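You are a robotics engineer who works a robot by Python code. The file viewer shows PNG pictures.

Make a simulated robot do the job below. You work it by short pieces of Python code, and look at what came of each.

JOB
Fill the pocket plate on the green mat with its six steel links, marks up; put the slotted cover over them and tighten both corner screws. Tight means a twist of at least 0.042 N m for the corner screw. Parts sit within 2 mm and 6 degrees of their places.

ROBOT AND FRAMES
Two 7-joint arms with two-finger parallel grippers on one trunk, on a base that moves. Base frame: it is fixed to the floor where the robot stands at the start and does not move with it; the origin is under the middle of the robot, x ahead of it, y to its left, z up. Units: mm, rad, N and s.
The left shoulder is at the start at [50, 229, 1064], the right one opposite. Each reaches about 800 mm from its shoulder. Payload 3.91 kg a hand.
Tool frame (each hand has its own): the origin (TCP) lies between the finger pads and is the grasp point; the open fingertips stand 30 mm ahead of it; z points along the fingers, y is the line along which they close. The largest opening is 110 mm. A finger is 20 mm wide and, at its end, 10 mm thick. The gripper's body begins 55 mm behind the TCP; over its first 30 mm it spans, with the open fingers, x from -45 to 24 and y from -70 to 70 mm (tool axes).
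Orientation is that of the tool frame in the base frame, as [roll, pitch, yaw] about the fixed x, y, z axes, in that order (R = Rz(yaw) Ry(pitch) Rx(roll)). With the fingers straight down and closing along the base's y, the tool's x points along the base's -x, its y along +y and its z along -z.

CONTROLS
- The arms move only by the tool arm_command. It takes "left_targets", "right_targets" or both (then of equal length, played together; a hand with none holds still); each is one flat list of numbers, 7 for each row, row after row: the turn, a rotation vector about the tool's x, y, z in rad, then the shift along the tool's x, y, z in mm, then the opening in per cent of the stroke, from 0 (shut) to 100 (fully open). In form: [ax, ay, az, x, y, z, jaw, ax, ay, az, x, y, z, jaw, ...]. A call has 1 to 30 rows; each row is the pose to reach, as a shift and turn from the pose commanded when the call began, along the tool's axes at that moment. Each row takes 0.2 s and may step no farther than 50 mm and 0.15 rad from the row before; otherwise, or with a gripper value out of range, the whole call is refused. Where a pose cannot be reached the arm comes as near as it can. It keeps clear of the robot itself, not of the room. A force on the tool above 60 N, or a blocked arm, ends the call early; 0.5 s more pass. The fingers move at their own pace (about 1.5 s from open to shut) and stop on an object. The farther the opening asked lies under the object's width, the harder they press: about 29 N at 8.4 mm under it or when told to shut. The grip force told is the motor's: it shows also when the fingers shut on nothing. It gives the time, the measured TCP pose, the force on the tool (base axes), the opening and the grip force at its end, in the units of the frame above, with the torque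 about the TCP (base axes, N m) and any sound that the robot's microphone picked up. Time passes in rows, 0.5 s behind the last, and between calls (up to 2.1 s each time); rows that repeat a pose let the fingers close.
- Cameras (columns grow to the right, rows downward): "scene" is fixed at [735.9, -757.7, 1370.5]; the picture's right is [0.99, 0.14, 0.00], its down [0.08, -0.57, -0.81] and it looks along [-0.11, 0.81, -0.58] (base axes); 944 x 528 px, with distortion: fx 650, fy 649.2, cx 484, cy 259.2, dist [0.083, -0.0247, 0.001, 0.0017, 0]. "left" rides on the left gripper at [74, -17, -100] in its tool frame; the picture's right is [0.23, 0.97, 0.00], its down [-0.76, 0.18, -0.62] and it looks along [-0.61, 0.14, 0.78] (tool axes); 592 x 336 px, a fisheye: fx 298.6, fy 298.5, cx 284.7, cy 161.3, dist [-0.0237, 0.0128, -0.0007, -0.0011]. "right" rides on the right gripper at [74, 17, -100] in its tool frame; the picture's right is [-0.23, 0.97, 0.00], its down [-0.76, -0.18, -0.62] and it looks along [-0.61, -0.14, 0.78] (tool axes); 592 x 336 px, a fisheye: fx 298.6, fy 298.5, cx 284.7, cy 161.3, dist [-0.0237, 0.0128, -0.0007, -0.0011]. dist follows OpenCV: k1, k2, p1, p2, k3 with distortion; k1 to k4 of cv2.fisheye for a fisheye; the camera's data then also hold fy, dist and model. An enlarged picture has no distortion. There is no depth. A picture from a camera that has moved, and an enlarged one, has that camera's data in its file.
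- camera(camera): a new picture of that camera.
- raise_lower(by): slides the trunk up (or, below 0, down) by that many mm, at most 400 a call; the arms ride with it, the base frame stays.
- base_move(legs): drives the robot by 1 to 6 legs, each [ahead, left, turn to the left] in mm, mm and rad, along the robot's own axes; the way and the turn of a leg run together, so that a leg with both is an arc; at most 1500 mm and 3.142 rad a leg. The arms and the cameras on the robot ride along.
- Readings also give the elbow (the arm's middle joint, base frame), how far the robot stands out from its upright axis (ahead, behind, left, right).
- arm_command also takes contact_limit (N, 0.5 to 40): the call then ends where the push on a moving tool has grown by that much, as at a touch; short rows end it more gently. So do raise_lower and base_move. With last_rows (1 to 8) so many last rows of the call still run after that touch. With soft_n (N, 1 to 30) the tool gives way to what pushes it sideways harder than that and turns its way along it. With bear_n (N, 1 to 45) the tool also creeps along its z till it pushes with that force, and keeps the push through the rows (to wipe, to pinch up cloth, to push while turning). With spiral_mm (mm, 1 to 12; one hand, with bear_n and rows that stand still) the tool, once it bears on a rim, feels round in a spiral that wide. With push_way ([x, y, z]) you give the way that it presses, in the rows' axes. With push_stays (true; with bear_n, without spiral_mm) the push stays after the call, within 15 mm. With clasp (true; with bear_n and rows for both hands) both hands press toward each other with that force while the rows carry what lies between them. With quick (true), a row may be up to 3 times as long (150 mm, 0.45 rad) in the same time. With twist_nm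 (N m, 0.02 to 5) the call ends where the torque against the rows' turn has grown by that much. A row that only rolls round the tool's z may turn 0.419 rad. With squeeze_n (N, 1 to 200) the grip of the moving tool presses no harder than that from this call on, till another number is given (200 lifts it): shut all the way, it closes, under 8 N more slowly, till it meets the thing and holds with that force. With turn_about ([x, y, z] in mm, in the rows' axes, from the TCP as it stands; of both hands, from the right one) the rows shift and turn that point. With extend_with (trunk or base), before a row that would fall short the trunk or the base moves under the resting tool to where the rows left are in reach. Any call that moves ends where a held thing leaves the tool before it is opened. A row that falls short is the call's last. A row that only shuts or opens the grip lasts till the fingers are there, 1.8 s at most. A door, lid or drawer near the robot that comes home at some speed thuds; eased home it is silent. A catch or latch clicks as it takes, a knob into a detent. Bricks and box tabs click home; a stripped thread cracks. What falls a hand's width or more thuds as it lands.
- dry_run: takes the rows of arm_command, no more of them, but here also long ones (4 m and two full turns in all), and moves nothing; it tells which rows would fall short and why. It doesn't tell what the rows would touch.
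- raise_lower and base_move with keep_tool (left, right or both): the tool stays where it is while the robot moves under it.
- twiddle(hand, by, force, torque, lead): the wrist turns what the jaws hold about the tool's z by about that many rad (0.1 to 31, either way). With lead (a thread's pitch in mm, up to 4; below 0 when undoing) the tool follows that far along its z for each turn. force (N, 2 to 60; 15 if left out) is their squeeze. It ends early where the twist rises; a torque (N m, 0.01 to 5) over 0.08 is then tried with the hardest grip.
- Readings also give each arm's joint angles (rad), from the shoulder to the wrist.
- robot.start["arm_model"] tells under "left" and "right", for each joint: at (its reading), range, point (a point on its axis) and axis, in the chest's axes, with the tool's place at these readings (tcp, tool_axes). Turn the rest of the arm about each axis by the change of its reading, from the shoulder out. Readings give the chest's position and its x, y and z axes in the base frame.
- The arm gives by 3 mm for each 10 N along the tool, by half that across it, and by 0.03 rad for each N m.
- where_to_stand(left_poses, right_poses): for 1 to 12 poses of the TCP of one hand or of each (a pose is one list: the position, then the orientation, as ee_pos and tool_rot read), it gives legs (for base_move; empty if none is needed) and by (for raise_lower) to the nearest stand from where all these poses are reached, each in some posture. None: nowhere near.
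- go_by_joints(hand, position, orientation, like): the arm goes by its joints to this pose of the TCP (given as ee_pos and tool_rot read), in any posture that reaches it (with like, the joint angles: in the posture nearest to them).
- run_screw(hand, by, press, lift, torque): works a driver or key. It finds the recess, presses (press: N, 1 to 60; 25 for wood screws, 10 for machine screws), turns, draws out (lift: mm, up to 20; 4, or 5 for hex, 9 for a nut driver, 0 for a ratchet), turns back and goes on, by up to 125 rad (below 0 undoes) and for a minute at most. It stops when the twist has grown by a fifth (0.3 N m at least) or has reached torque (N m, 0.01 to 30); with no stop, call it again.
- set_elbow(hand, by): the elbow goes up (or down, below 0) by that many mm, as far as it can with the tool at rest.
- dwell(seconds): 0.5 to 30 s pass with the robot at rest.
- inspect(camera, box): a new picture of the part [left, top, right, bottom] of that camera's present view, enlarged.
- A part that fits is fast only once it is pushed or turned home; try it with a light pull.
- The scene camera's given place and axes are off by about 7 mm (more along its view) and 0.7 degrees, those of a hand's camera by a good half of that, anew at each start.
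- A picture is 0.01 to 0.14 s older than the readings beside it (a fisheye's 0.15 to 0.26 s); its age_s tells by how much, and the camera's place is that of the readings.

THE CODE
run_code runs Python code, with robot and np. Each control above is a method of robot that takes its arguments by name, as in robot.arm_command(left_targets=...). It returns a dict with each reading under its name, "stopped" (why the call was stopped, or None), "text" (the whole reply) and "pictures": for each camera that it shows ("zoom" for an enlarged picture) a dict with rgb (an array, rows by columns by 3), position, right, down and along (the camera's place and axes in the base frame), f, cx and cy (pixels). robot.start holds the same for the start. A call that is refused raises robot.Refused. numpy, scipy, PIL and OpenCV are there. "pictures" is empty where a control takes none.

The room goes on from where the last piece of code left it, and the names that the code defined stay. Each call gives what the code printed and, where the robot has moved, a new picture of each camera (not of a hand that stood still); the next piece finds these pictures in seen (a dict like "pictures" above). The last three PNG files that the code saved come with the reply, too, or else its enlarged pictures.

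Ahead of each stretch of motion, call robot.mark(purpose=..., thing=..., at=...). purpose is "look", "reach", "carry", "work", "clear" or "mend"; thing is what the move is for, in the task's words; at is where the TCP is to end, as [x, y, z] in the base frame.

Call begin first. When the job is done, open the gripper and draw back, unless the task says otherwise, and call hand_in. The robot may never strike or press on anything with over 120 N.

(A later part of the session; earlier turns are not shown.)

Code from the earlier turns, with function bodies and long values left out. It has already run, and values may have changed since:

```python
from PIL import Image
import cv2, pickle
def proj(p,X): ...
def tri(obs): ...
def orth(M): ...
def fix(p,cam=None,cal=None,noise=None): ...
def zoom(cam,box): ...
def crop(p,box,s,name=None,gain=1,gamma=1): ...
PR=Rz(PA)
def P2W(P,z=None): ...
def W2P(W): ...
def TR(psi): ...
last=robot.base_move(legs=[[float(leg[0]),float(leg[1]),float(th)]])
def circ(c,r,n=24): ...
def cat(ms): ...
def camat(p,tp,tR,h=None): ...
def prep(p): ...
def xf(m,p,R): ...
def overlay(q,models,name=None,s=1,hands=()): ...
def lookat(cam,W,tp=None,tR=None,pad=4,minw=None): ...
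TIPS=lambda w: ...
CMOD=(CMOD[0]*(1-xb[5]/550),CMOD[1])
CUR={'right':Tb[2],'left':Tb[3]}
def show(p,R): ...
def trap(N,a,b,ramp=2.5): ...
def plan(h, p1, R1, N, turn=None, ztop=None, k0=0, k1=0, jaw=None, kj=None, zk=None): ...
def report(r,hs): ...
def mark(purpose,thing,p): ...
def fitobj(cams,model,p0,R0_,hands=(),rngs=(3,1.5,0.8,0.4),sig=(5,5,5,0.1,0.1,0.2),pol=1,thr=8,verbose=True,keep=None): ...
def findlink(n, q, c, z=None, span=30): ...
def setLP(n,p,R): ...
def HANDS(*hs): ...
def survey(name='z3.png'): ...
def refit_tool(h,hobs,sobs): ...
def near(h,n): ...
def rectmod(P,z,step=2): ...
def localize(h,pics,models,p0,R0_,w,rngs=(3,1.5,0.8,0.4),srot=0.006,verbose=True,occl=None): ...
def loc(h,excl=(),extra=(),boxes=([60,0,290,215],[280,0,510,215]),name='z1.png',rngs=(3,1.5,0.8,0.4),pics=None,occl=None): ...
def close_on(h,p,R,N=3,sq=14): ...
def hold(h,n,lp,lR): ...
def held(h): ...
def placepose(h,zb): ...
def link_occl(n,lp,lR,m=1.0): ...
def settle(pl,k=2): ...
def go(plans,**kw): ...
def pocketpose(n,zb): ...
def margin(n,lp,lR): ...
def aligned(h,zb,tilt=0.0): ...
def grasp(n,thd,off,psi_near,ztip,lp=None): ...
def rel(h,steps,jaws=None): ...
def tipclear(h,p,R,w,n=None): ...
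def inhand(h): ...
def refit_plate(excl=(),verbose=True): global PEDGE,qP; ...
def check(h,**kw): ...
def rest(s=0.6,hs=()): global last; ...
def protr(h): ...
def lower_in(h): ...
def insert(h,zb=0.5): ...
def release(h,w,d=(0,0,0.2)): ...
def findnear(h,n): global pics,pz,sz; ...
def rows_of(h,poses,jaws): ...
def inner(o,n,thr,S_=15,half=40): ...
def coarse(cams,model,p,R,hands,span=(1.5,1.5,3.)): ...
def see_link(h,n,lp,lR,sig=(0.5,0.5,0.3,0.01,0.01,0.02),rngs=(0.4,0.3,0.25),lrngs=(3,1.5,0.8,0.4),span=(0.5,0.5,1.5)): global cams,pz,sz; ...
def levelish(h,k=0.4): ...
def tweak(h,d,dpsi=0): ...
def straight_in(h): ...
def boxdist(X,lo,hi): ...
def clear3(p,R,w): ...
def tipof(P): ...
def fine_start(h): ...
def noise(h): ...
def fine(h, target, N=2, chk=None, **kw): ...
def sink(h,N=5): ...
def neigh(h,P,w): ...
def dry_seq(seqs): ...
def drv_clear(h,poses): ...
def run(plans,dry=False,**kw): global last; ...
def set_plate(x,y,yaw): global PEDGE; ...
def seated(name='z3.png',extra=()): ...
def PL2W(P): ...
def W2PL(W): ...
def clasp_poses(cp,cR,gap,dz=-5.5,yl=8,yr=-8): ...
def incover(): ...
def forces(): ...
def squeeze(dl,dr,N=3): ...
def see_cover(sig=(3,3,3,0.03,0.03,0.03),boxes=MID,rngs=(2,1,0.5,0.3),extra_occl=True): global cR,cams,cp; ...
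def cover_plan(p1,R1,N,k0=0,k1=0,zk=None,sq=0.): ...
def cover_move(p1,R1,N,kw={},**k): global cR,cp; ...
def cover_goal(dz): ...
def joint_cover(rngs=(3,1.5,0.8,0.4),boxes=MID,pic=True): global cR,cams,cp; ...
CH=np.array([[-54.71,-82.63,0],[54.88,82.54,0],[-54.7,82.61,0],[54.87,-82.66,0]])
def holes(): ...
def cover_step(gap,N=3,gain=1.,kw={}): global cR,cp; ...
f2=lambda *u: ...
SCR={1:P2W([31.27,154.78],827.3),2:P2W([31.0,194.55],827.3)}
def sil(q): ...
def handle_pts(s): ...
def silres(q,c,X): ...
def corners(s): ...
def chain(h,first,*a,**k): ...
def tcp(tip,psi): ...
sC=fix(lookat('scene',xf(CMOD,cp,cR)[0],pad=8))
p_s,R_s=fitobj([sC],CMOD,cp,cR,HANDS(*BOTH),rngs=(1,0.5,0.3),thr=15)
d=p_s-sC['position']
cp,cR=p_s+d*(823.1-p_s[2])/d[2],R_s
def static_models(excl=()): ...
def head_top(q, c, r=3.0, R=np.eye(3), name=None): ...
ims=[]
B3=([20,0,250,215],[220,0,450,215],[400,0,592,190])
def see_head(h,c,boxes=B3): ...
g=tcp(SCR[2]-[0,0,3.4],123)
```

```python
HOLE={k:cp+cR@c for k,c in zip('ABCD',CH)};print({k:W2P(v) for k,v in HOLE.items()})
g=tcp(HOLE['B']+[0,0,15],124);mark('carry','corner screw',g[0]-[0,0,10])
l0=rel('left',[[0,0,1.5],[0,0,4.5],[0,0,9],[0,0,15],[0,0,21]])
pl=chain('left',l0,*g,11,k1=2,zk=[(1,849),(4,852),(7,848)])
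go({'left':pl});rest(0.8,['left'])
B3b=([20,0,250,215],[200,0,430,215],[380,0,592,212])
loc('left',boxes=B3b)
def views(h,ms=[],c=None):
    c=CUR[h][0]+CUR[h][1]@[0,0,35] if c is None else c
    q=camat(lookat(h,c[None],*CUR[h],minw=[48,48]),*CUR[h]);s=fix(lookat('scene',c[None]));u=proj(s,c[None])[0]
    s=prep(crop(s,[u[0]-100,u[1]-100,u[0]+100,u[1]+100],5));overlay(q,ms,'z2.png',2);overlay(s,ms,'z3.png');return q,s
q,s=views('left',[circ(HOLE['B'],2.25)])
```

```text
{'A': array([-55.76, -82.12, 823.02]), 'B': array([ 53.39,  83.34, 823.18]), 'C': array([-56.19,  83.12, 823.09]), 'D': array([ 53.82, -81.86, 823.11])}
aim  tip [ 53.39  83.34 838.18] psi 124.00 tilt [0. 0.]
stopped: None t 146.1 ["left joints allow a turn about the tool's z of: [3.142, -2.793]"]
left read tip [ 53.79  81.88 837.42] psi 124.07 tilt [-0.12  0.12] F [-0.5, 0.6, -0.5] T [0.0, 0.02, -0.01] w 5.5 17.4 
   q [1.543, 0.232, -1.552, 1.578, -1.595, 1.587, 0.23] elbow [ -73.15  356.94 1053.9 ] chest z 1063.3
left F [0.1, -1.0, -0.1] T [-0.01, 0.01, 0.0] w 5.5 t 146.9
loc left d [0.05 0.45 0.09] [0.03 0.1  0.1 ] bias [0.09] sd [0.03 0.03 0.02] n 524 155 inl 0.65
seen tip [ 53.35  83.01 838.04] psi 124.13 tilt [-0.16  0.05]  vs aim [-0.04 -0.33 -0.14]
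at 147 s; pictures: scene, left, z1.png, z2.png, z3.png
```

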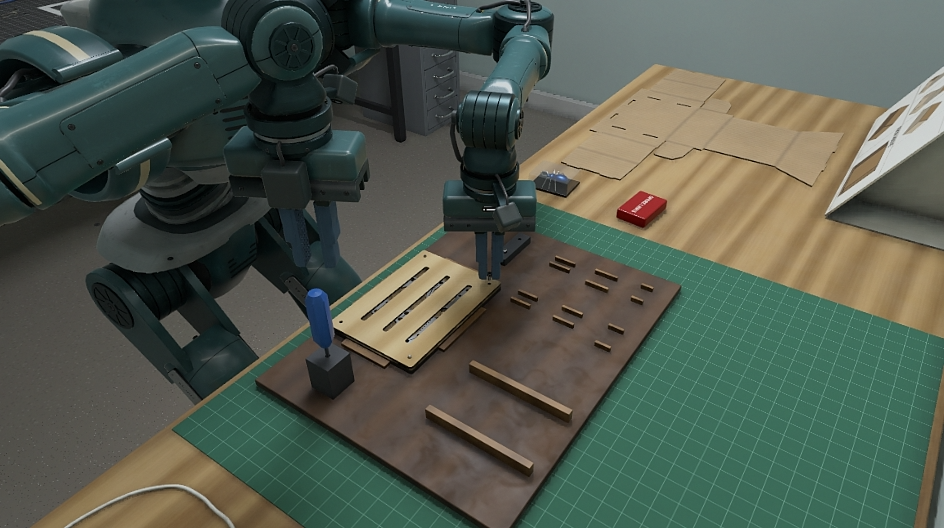

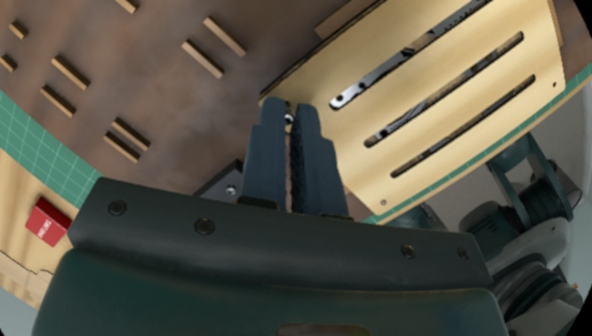

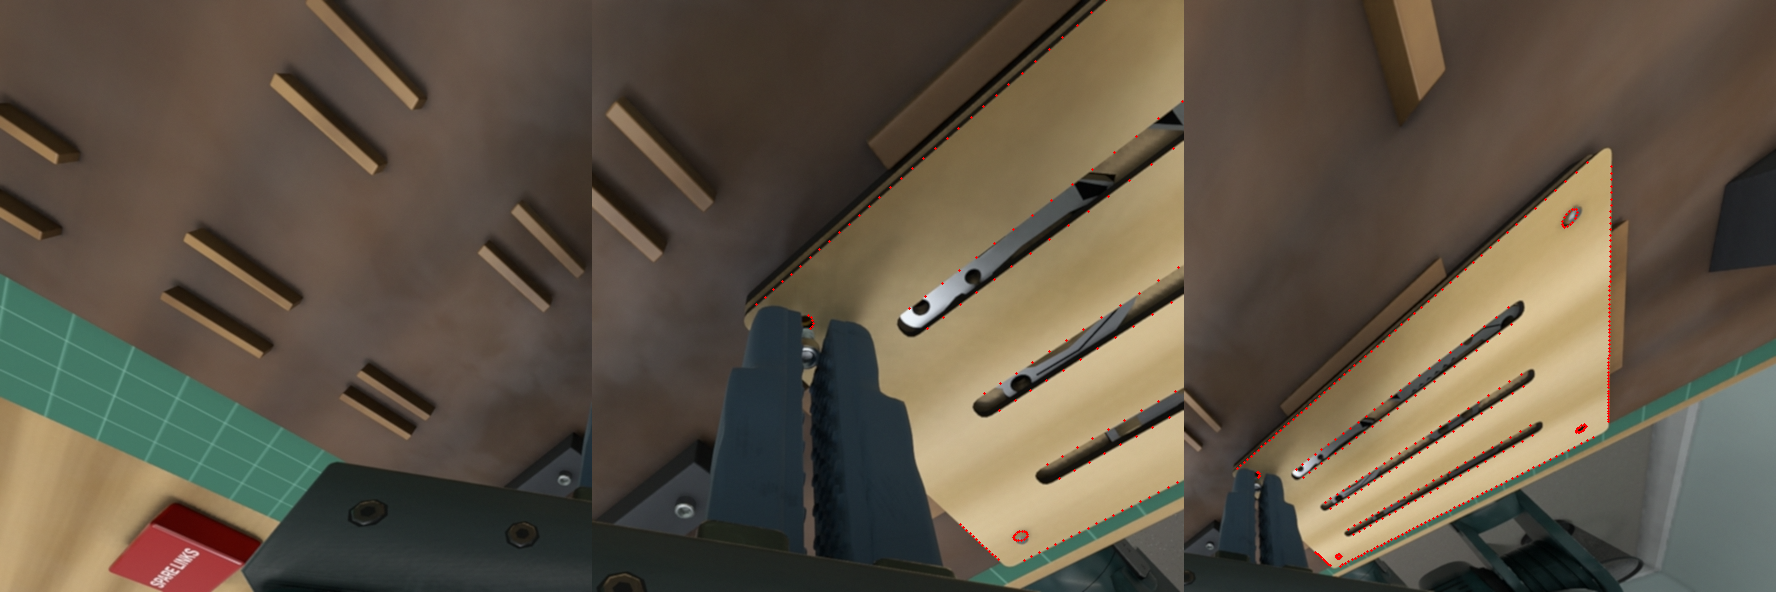

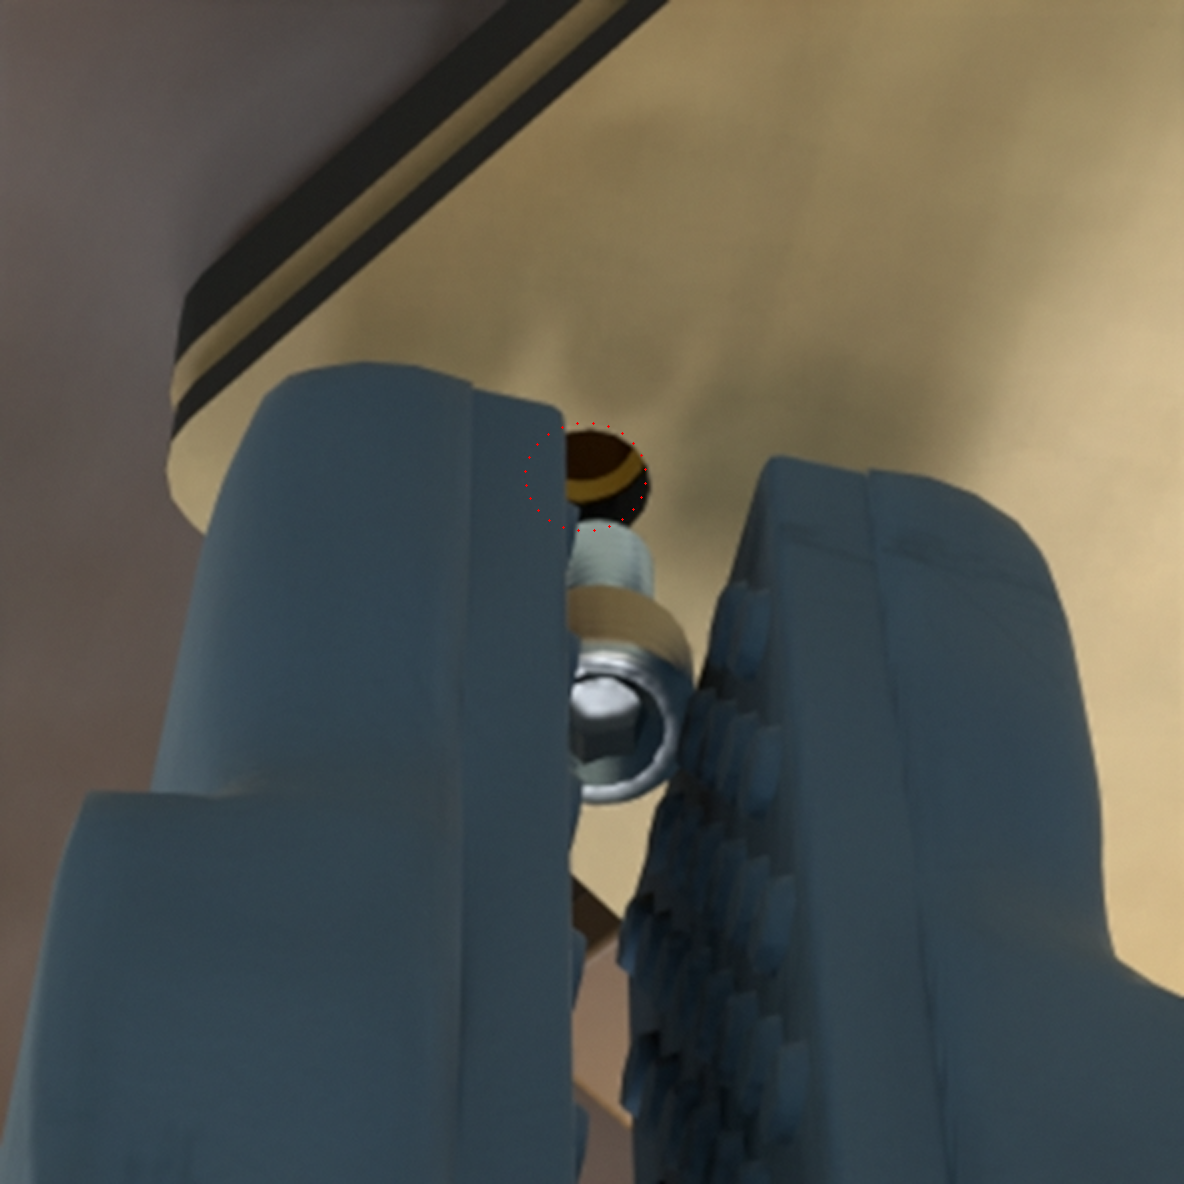

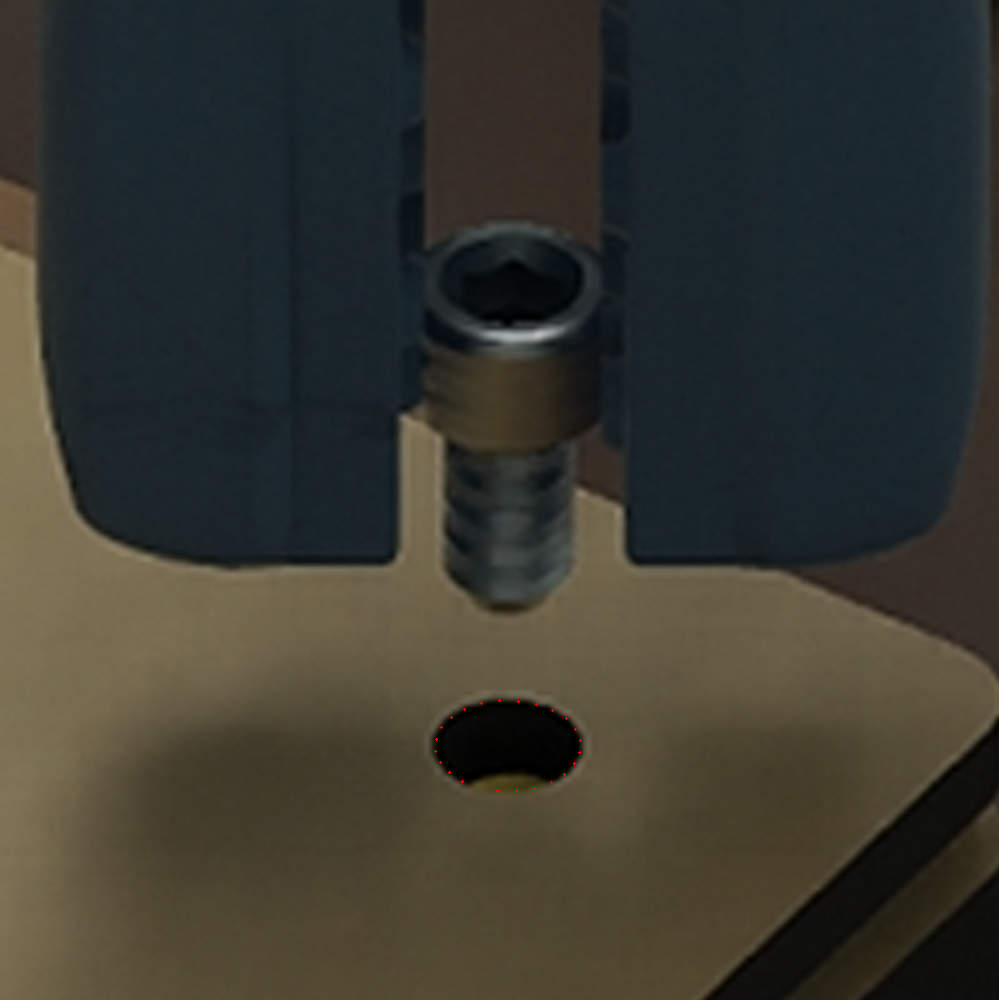

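```python
def loc_cover(h,boxes=B3b,near=None):
    # hand pose from the cover alone
    ps=[prep(zoom(h,b)) for b in boxes]+([lookat(h,near[None],*CUR[h],minw=[90,90])] if near is not None else [])
    tp,tR=CUR[h];p,R=fitobj([camat(x,tp,tR) for x in ps],CMOD,cp,cR,HANDS(h),rngs=(3,1.5,0.8,0.4),thr=15,sig=(3,3,3,.01,.01,.01))
    D=cR@R.T;old=CUR[h];CUR[h]=(cp+D@(tp-p),D@tR);print('by cover',show(*CUR[h]),(tipof(CUR[h])-tipof(old))@PR)
    Image.fromarray(np.hstack([overlay(camat(x,*CUR[h]),static_models(),hands=HANDS(h)) for x in ps[-3:]])).save('z1.png')
loc_cover('left',near=HOLE['B'])
def screwmod(L=8): return cat([circ([0,0,0],3.0),circ([0,0,4],3.3),circ([0,0,4+L-1.2],1.95),circ([0,0,4+L],1.1,12)])
q,s=views('left',[circ(HOLE['B'],2.25),xf(screwmod(),CUR['left'][0]+CUR['left'][1]@[0.4,-0.2,26.42],CUR['left'][1])])
X,r=tri([(q,f2(599,724)),(s,np.array([513.,283]))]);print('head top',W2P(X),r,(X-CUR['left'][0])@CUR['left'][1])
```

```text
fit [ -1.32   0.81 823.1 ] rot [ 0.28 -0.11 -0.07] d [-0.05  0.15 -0.  ] sd [0.03 0.03 0.03] [0.02 0.02 0.01] bias [ 0.04  0.08  0.12 -0.01] n [142, 387, 17] inl 0.56
by cover tip [ 53.6   82.71 838.11] psi 124.01 tilt [-0.23  0.14] [ 0.25 -0.3   0.07]
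head top [ 54.16  82.38 842.08] [np.float64(0.11612686921736597), np.float64(0.11612686921739529)] [ 0.57 -0.27 26.03]
at 147 s; pictures: z1.png, z2.png, z3.png
```

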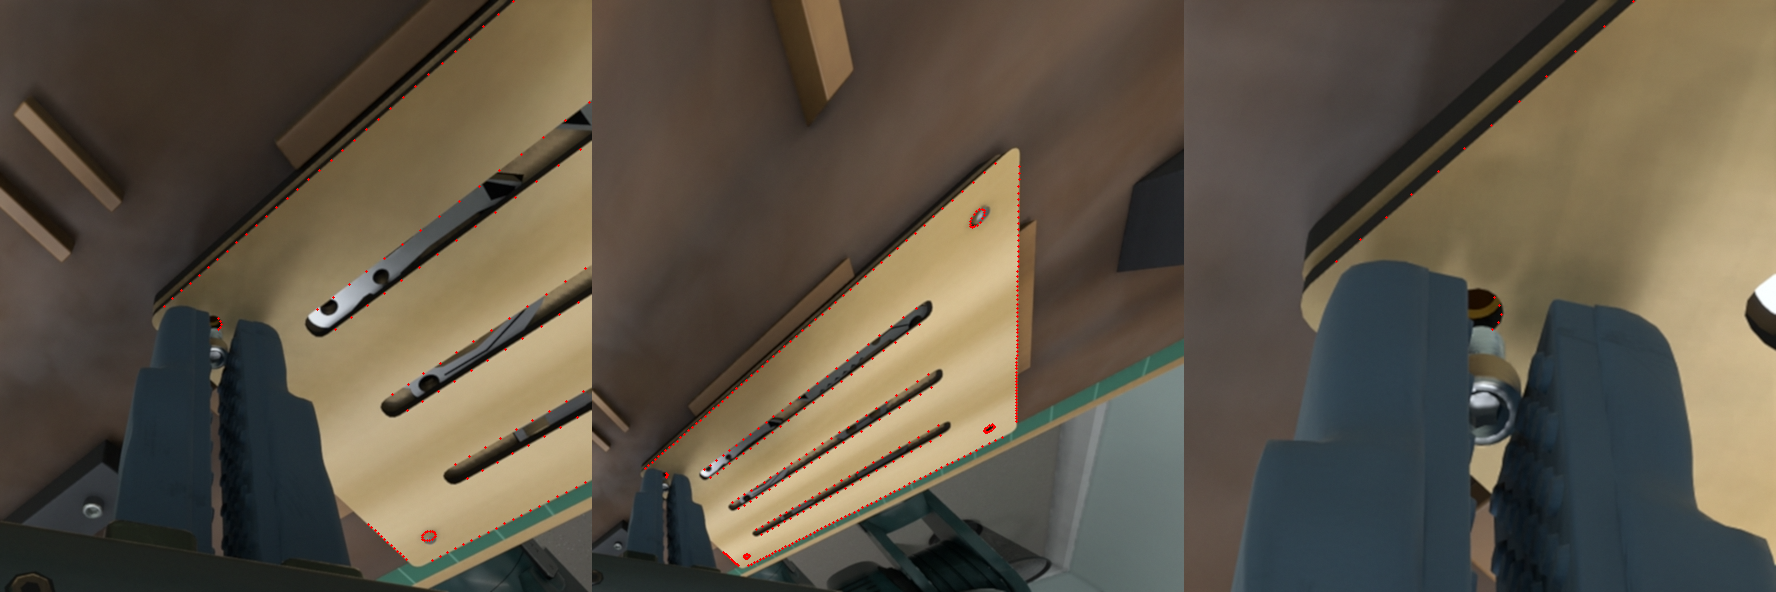

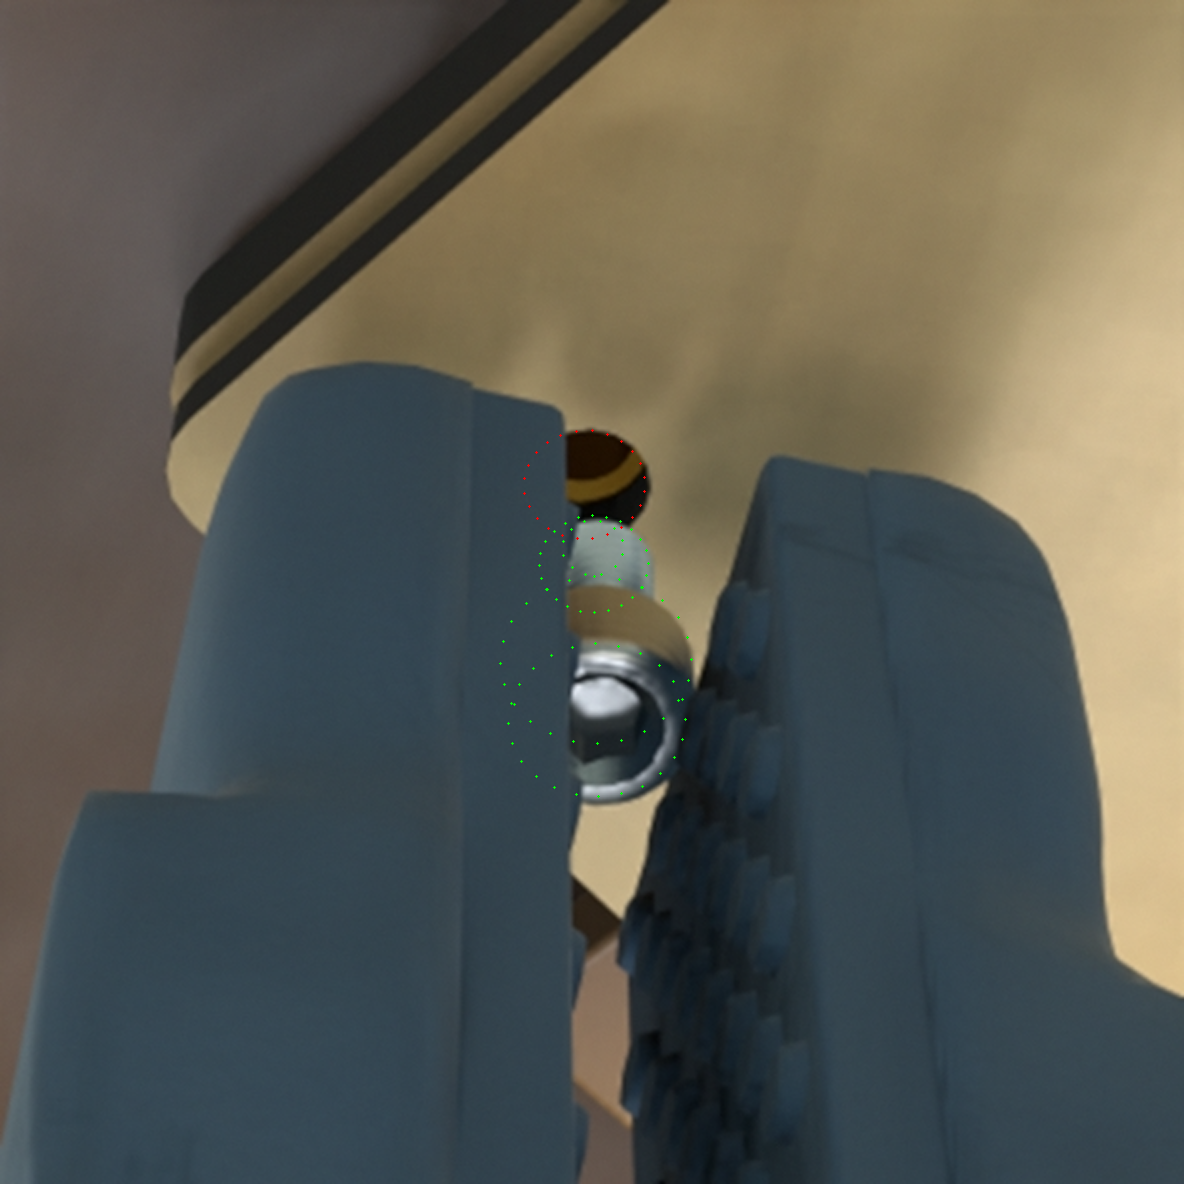

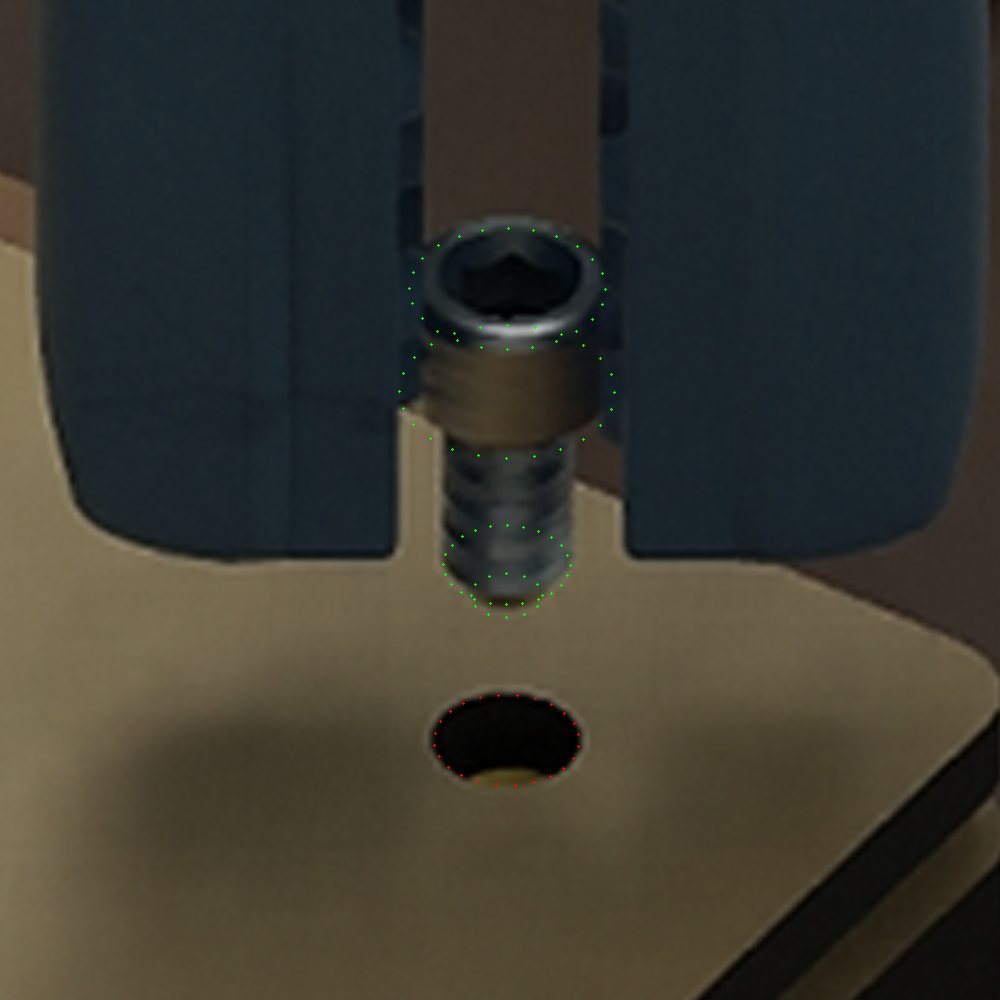

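```python
SIN={'left':np.array([0.3,-0.15,26.3])}
def screw_pose(h): return CUR[h][0]+CUR[h][1]@SIN[h],CUR[h][1]
def screw_goal(h,xy,ztip,psi):
    R=TR(psi);return np.r_[xy[:2],ztip]-R@(SIN[h]+[0,0,12]),R
def see_screw(h,k):
    loc(h,boxes=B3b,name=None);a=CUR[h];loc_cover(h,near=HOLE[k]);CUR[h]=((a[0]+2*CUR[h][0])/3,orth(a[1]+2*CUR[h][1]))
    p,R=screw_pose(h);t=p+12*R[:,2];print('screw tip minus hole',(t-HOLE[k])@PR)
    return views(h,[circ(HOLE[k],2.25),xf(screwmod(),p,R)],c=HOLE[k]+[0,0,4])
AIM={'B':P2W([53.45,83.45],823)}
g=screw_goal('left',AIM['B'],820.3,124)
go({'left':plan('left',*g,6,k1=4)},contact_limit=3);rest(0.8,['left']);q,s=see_screw('left','B')
```

```text
aim  tip [ 53.16  83.61 828.6 ] psi 124.00 tilt [0. 0.]
stopped: None t 148.4 ["left joints allow a turn about the tool's z of: [3.142, -2.793]"]
left read tip [ 53.09  83.2  828.11] psi 124.13 tilt [-0.22  0.06] F [-0.1, 1.1, -0.3] T [-0.01, 0.02, -0.01] w 5.5 18.1 
   q [1.529, 0.236, -1.562, 1.58, -1.607, 1.573, 0.229] elbow [ -71.78  355.49 1053.4 ] chest z 1063.3
left F [-0.1, 0.1, 0.8] T [0.04, 0.0, 0.01] w 5.5 t 149.2
loc left d [0.39 0.31 0.94] [0.03 0.08 0.1 ] bias [0.07] sd [0.02 0.03 0.01] n 509 157 inl 0.66
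seen tip [ 53.25  83.78 829.34] psi 124.13 tilt [-0.15  0.05]  vs aim [0.09 0.16 0.74]
fit [ -1.3    0.91 823.13] rot [ 0.32 -0.14 -0.1 ] d [-0.03  0.25  0.03] sd [0.03 0.03 0.03] [0.02 0.01 0.02] bias [ 0.04  0.07  0.11 -0.  ] n [129, 381, 11] inl 0.59
by cover tip [ 53.54  83.35 829.41] psi 123.96 tilt [-0.24  0.18] [ 0.29 -0.43  0.07]
screw tip minus hole [ 0.31  0.   -2.09]
at 149 s; pictures: scene, left, z1.png, z2.png, z3.png
```

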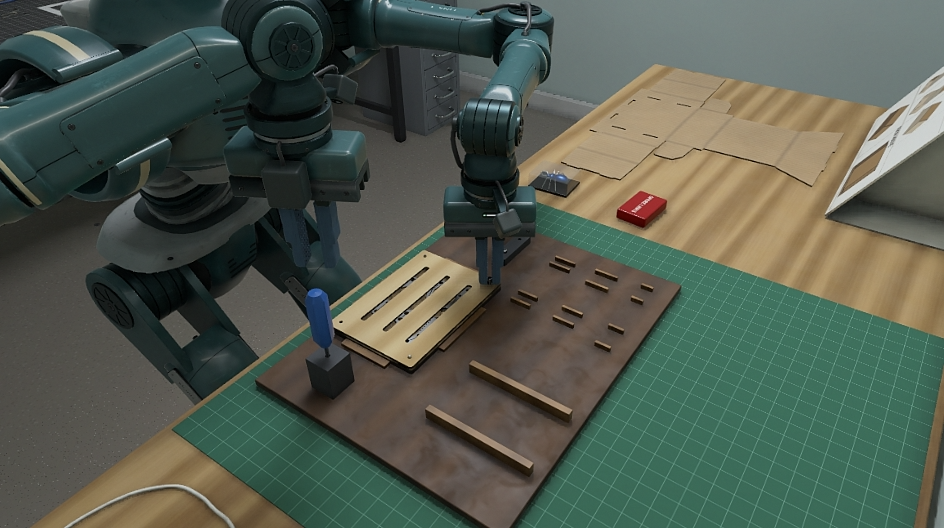

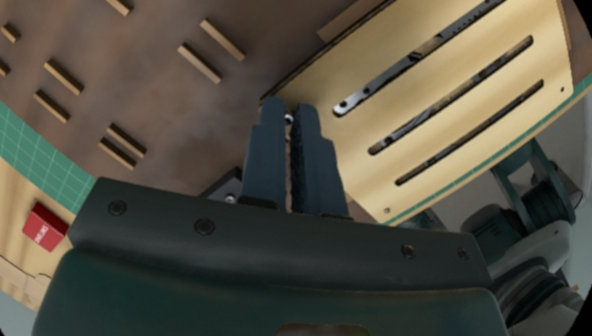

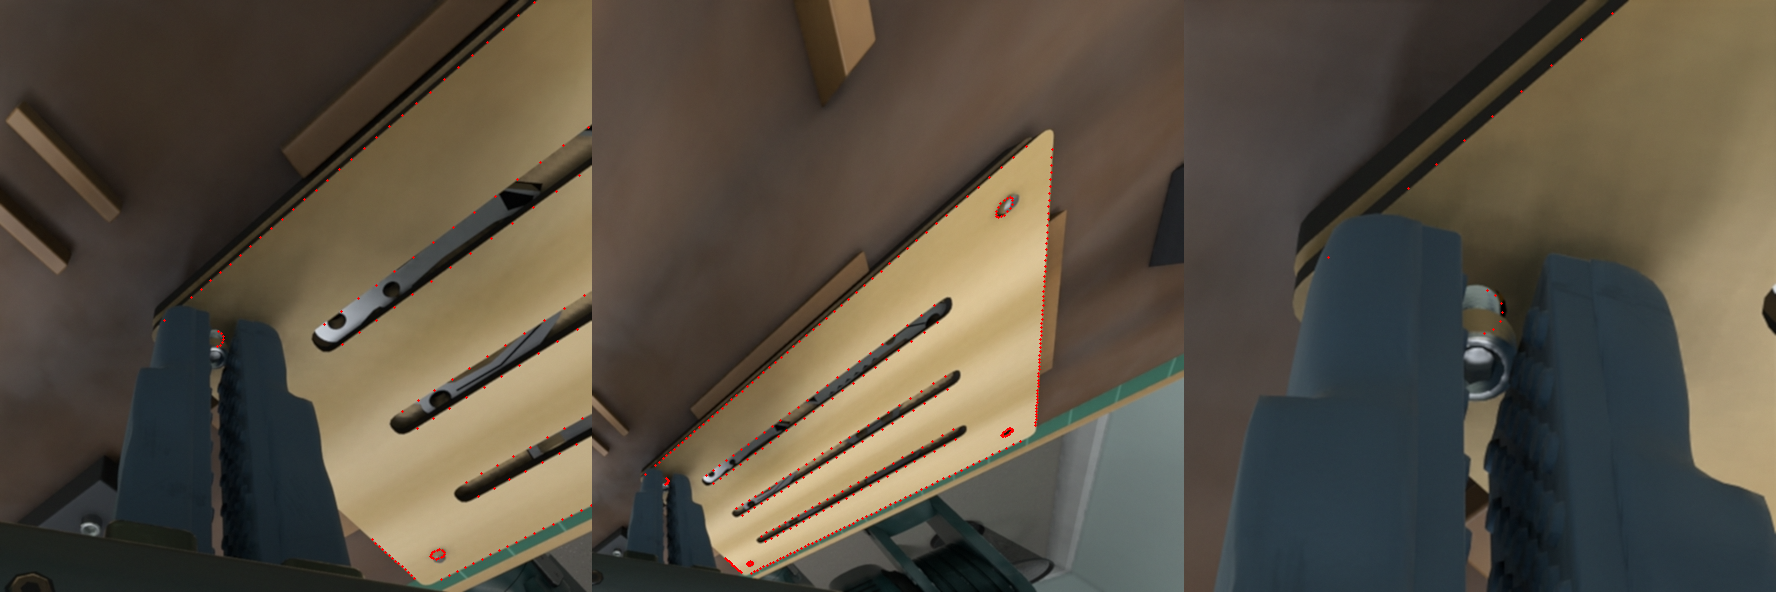

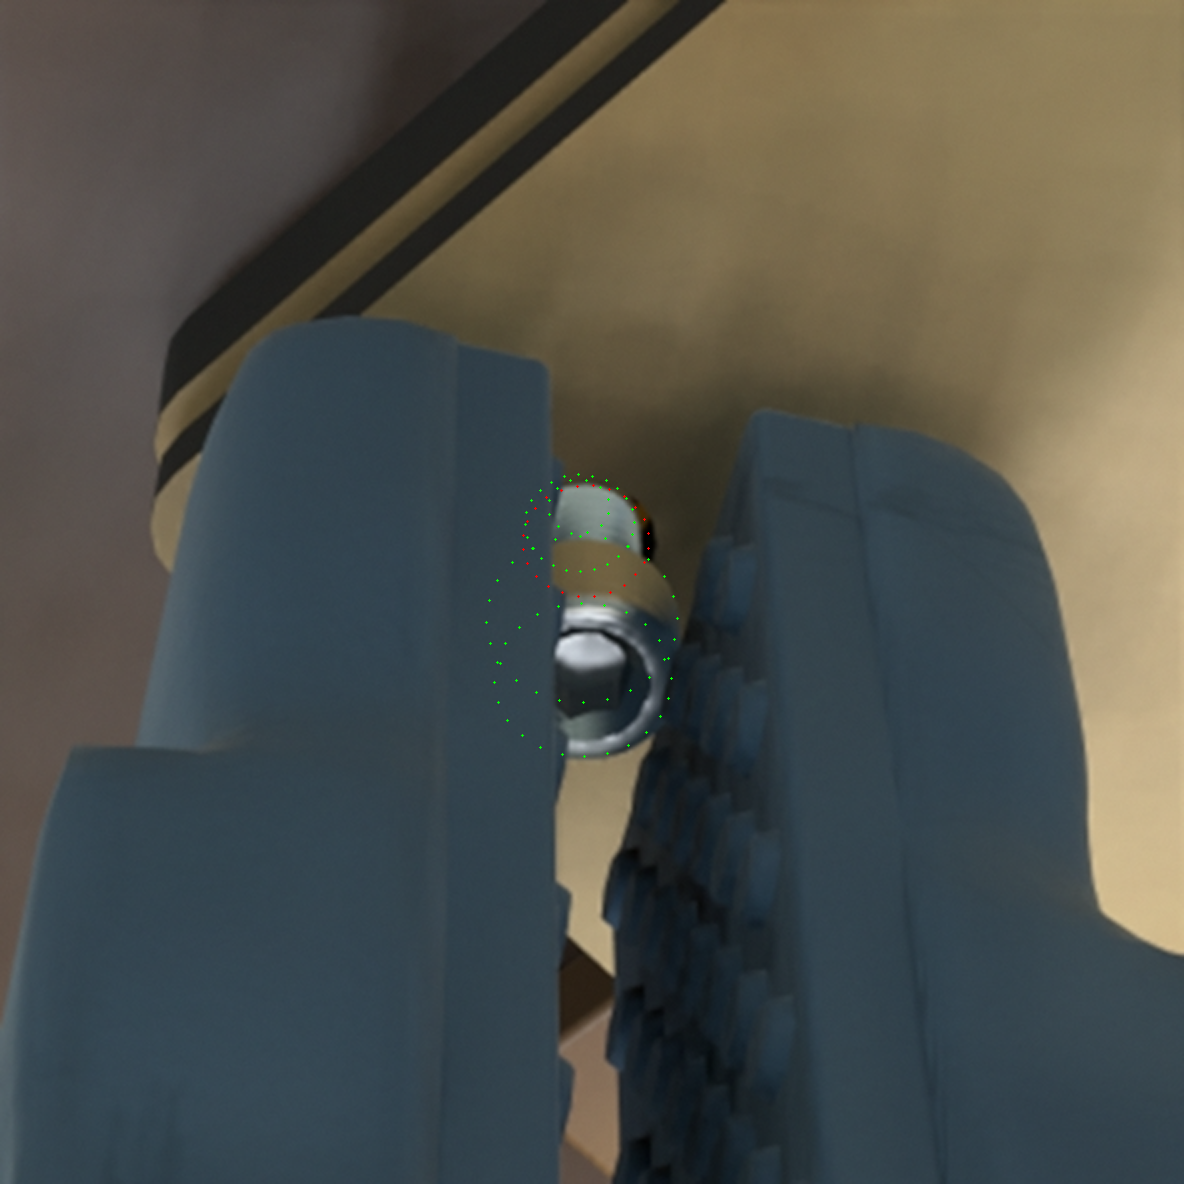

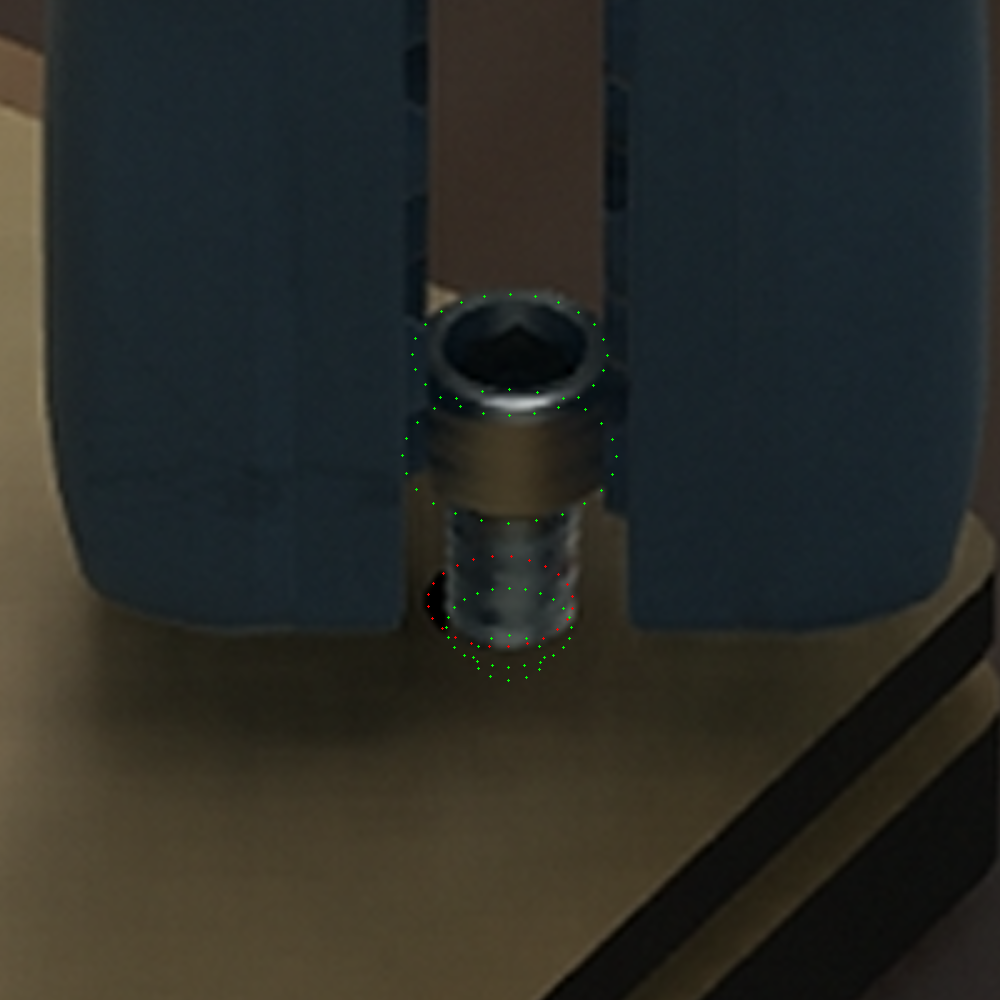

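```python
go({'left':rel('left',[[-0.05,0,-0.7],[-0.1,0,-1.3],[-0.1,0,-1.8],[-0.1,0,-2.3],[-0.1,0,-2.7],[-0.1,0,-3.1]])},contact_limit=2.5);rest(0.8,['left']);q,s=see_screw('left','B')
```

```text
aim  tip [ 53.34  83.49 826.29] psi 124.02 tilt [-0.21  0.14]
stopped: stopped in row 6 (left hand): the force on the tool changed by as much as was asked; the commanded pose now lies on the row's line, as far along as the tool got t 151.3 ["left joints allow a turn about the tool's z of: [3.142, -2.793]", "stopped in row 6 (left hand): the force on the tool changed by as much as was asked; the commanded pose now lies on the row's line, as far along as the tool got"]
left read tip [ 52.78  82.94 824.51] psi 124.07 tilt [-0.22  0.06] F [0.7, 0.8, 1.4] T [-0.02, 0.01, 0.03] w 5.5 17.0 
   q [1.524, 0.236, -1.566, 1.58, -1.613, 1.569, 0.229] elbow [ -68.27  353.75 1049.5 ] chest z 1063.3
left F [0.2, 0.5, -0.4] T [-0.01, 0.01, -0.01] w 5.5 t 152.1
loc left d [0.57 0.55 2.08] [-0.06 -0.07  0.06] bias [0.08] sd [0.02 0.04 0.01] n 498 153 inl 0.64
seen tip [ 53.1   83.67 826.59] psi 124.12 tilt [-0.13  0.03]  vs aim [0.32 0.73 2.08]
fit [ -1.28   0.96 823.14] rot [ 0.34 -0.14 -0.15] d [-0.02  0.31  0.04] sd [0.03 0.03 0.03] [0.02 0.01 0.02] bias [0.04 0.07 0.09 0.  ] n [124, 374, 8] inl 0.61
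by cover tip [ 53.39  83.17 826.7 ] psi 123.94 tilt [-0.23  0.21] [ 0.29 -0.5   0.12]
screw tip minus hole [ 0.16 -0.15 -4.82]
at 152 s; pictures: scene, z1.png, z2.png, z3.png
```

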